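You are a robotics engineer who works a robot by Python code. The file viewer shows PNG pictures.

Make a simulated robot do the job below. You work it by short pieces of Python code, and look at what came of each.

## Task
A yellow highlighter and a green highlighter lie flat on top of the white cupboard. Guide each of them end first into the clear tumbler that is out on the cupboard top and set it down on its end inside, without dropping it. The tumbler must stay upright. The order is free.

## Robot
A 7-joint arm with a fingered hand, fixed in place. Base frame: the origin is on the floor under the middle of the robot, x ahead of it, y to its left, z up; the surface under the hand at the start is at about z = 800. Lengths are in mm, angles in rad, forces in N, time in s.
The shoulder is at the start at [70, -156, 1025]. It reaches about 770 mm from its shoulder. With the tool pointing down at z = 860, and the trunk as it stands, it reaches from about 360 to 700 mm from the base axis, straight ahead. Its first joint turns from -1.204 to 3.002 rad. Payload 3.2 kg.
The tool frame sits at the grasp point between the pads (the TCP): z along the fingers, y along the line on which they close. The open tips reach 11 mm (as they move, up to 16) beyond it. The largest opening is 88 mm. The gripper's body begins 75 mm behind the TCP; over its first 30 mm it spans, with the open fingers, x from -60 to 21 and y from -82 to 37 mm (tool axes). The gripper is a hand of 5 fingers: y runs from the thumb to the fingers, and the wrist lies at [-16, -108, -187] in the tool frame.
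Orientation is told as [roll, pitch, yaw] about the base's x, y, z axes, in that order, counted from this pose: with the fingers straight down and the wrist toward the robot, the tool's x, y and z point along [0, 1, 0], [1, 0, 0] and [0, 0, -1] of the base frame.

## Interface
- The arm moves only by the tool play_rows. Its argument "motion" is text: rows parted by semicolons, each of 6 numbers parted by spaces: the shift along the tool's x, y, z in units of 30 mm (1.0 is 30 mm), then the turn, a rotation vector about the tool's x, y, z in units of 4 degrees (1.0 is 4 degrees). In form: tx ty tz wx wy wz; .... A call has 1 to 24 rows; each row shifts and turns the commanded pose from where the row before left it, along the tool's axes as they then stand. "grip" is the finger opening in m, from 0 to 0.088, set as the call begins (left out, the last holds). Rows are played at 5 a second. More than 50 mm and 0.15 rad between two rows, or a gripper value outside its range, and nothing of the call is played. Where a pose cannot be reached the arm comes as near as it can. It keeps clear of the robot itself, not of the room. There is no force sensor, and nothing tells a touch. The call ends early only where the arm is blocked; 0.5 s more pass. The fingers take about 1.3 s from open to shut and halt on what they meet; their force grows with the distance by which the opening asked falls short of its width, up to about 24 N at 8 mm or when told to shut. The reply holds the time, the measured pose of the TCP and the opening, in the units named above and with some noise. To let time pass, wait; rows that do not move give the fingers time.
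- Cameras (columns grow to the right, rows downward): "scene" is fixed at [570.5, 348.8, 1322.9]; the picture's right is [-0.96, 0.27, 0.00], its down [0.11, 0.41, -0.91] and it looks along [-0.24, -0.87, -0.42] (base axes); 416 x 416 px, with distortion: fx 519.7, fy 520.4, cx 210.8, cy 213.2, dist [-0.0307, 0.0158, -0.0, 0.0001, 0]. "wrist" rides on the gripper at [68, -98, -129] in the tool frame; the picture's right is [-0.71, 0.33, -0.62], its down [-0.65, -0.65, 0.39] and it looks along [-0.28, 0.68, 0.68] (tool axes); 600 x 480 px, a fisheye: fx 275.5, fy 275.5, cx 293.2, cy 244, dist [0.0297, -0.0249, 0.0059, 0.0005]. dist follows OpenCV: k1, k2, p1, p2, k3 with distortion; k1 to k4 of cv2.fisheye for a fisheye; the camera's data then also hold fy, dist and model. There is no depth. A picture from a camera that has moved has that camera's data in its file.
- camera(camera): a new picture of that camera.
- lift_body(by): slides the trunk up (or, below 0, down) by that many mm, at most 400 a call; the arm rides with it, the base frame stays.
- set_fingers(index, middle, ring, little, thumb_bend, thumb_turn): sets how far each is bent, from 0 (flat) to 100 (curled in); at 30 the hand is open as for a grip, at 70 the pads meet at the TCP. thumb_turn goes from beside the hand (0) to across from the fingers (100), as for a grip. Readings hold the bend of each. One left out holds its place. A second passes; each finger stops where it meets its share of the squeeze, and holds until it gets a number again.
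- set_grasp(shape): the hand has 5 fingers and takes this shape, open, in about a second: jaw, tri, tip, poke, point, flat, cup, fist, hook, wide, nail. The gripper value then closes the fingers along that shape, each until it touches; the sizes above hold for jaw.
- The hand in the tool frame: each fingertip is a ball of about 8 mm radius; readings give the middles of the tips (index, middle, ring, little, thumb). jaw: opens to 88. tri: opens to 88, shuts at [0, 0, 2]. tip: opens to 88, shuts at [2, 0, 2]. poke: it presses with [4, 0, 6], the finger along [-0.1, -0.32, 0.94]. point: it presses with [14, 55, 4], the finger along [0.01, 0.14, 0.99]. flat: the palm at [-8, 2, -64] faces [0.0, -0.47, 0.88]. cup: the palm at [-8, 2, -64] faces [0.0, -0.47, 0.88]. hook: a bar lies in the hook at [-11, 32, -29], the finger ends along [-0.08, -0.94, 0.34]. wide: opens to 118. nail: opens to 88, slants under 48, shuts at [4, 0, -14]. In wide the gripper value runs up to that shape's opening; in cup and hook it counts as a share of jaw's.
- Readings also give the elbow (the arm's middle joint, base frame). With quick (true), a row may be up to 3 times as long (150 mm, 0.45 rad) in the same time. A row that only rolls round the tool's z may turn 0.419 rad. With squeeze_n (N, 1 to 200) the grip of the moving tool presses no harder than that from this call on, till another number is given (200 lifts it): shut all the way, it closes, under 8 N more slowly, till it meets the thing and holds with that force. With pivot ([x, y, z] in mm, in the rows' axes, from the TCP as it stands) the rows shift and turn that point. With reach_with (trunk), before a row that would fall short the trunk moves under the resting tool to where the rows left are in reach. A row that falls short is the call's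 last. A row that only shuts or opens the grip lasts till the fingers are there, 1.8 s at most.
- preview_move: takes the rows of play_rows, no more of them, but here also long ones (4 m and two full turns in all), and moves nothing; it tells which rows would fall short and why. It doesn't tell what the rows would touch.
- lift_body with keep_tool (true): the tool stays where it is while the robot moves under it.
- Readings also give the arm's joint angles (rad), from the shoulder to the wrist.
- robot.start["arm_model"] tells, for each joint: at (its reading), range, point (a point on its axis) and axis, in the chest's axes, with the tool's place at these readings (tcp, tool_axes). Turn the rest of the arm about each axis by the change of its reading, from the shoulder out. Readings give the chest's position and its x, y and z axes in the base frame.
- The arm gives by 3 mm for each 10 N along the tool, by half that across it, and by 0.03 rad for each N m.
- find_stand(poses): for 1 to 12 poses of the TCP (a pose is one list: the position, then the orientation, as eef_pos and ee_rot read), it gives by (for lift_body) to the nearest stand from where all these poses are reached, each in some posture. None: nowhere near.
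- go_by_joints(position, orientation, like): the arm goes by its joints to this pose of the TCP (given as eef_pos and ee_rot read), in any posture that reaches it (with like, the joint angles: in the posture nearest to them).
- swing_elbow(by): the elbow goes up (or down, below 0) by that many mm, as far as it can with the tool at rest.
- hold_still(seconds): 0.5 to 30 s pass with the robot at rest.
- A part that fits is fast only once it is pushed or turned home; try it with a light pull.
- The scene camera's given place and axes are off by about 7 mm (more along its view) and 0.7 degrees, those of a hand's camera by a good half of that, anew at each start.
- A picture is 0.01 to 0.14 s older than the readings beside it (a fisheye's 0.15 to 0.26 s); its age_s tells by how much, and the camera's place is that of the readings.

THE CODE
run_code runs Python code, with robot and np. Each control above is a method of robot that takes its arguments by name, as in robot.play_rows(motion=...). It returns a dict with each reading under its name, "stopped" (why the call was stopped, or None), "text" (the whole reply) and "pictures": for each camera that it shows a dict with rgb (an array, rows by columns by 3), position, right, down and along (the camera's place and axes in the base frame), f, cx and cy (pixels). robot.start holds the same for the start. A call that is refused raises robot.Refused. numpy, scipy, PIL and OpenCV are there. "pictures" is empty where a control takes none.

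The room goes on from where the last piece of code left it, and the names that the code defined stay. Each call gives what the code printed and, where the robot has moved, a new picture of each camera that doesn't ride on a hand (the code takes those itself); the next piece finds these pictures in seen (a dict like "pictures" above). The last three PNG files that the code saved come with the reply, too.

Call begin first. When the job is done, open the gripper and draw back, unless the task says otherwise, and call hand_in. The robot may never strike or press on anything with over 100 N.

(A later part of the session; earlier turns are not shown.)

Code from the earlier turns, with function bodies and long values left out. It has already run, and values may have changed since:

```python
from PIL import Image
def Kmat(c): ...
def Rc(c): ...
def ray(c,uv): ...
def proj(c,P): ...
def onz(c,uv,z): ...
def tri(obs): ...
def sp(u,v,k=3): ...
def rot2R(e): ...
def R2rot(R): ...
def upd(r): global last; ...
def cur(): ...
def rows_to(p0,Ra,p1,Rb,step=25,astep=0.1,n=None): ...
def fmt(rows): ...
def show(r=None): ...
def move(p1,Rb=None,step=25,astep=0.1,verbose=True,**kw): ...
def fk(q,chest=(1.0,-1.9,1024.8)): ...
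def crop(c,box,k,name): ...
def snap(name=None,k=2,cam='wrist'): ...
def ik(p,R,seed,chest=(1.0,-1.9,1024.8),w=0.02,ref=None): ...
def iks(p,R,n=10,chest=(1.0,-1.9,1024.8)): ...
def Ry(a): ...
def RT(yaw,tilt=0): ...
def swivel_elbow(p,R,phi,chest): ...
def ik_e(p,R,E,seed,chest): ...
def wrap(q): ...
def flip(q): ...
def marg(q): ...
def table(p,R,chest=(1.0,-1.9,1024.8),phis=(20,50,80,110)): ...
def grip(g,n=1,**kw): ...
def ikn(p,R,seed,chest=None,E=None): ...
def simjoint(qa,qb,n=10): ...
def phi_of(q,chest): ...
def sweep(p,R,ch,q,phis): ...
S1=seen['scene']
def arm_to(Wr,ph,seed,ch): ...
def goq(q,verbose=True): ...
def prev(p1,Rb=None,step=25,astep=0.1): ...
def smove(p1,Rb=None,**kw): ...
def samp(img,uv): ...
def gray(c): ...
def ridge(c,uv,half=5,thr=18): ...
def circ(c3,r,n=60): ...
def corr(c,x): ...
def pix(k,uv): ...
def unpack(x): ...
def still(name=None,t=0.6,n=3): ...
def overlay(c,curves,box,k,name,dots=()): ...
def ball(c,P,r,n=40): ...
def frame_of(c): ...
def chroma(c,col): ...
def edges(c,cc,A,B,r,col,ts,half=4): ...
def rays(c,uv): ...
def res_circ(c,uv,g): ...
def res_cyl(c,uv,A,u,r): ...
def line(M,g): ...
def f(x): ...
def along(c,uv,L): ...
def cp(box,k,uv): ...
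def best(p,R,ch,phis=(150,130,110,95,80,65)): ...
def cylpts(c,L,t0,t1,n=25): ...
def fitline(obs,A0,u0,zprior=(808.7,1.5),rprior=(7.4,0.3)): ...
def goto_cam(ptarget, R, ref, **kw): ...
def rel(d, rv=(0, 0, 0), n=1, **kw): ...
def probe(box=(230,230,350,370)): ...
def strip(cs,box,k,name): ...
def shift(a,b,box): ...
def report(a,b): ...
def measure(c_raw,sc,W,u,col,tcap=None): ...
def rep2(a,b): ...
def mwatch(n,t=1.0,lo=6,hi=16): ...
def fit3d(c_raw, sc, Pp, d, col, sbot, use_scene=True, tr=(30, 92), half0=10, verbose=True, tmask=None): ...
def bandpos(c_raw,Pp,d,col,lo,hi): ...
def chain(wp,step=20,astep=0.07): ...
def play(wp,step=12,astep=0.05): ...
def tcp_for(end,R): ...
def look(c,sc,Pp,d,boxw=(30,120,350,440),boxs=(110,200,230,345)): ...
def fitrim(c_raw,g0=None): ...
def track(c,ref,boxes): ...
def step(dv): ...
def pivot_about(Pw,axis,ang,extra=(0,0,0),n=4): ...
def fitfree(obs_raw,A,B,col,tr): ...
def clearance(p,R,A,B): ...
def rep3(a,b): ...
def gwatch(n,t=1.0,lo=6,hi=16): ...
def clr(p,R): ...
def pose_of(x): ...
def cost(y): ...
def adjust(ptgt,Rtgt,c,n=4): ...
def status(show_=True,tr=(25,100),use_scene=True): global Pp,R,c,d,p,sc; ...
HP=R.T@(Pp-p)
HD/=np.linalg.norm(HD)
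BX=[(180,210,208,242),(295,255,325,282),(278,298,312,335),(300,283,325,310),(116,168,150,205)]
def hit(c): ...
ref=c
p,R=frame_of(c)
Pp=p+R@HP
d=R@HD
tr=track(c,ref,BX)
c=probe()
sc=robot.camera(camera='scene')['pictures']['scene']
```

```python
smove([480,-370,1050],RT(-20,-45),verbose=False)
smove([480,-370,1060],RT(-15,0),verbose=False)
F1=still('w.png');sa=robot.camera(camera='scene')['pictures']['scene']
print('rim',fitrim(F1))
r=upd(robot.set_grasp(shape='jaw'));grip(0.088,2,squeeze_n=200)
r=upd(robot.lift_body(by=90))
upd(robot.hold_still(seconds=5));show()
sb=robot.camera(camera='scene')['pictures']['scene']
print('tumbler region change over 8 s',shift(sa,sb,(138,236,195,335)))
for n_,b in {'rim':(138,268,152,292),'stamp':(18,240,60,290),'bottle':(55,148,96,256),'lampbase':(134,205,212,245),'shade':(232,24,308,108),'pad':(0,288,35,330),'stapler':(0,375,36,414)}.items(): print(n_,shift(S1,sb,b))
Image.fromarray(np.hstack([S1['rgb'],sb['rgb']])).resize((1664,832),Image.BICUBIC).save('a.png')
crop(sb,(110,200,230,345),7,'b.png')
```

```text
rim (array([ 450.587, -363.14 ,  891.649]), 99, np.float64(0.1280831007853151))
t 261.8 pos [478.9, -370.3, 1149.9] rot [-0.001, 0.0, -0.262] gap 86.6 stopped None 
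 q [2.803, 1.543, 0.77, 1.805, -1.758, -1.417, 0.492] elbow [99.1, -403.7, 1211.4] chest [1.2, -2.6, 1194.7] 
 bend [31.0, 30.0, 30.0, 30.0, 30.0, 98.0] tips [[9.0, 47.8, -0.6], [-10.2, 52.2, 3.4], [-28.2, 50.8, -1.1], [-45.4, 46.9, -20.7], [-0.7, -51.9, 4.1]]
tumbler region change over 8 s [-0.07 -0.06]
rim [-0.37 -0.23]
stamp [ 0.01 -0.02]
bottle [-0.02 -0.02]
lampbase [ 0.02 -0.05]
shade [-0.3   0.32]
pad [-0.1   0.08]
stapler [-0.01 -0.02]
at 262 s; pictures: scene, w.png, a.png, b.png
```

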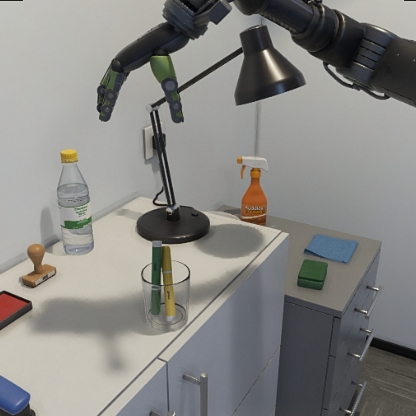

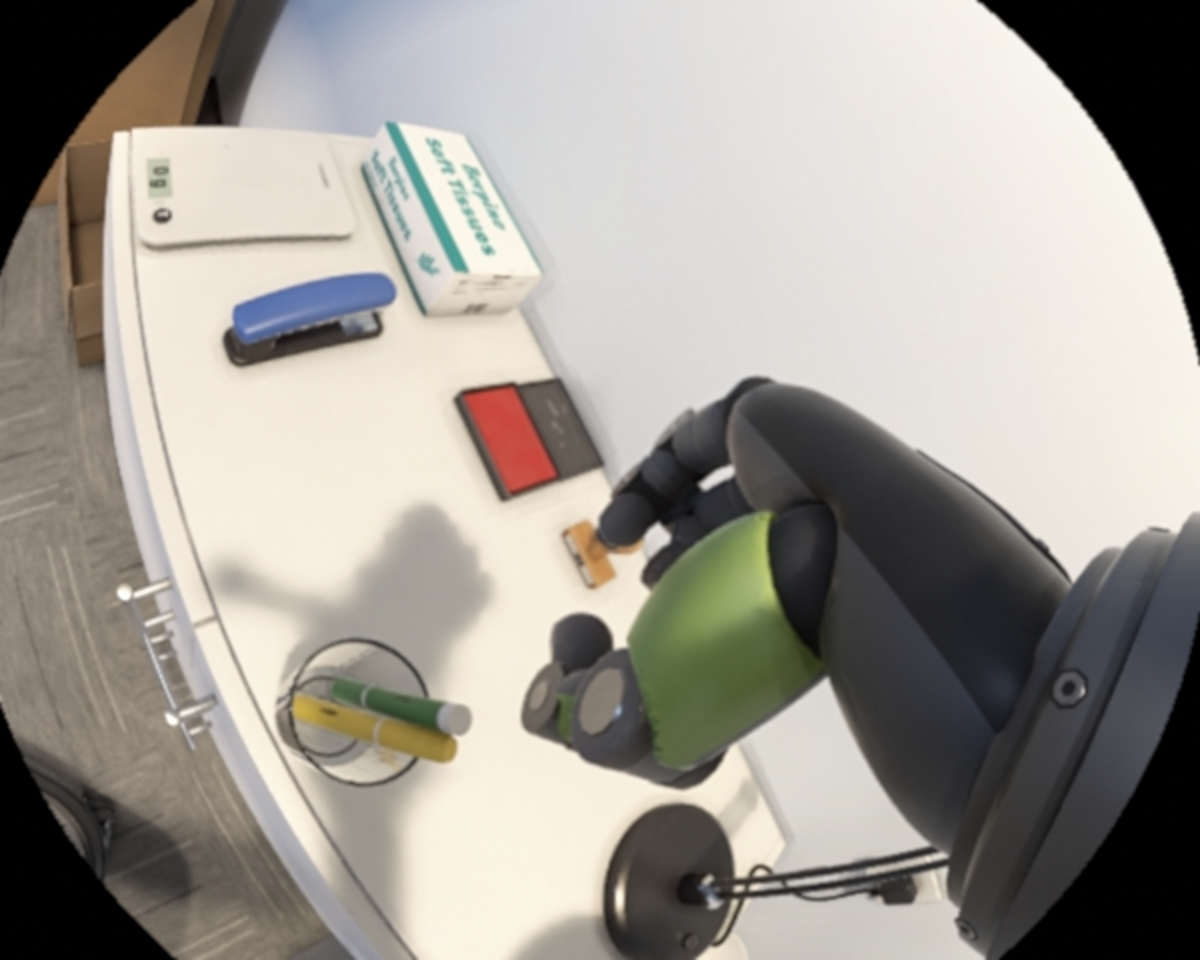

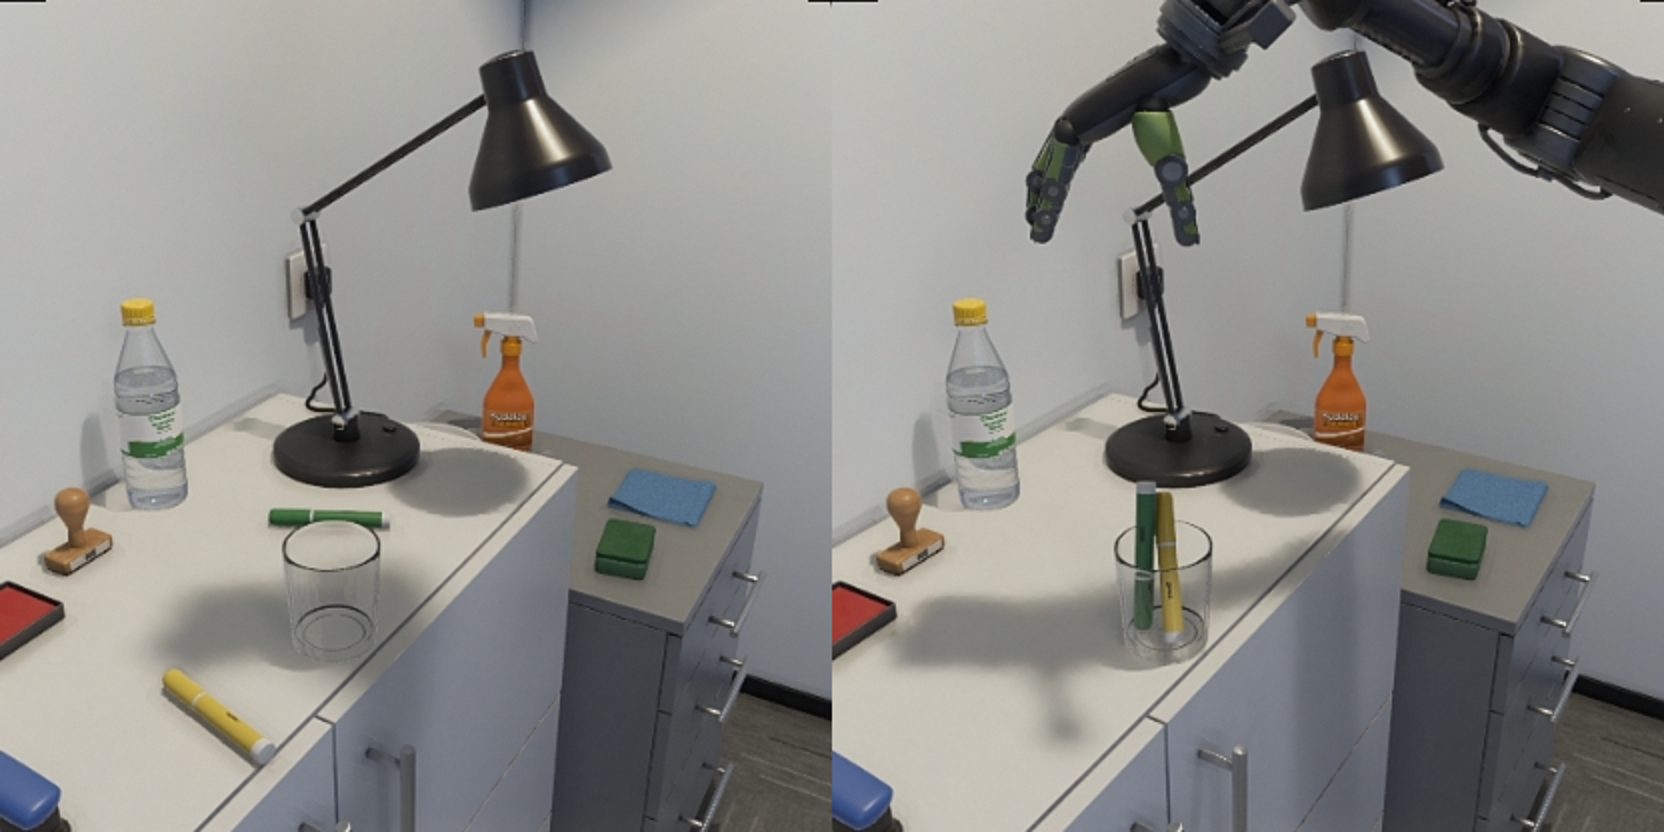

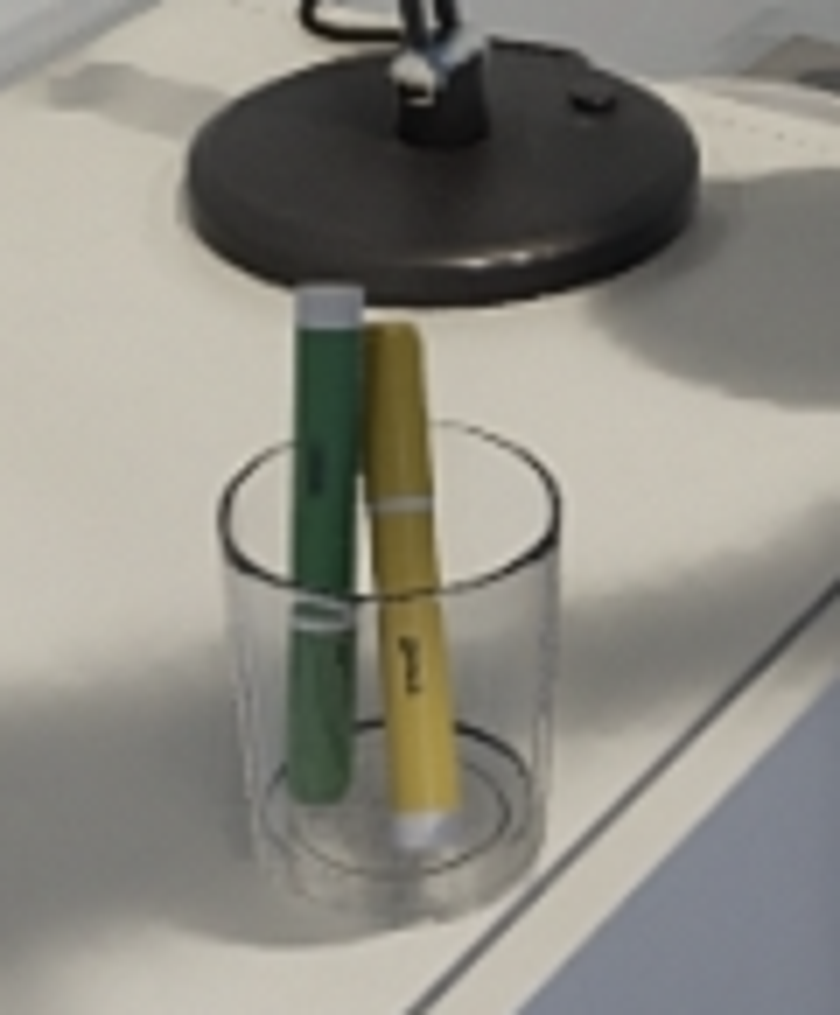

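Request:
hand_in()

```text
Handed in.
```

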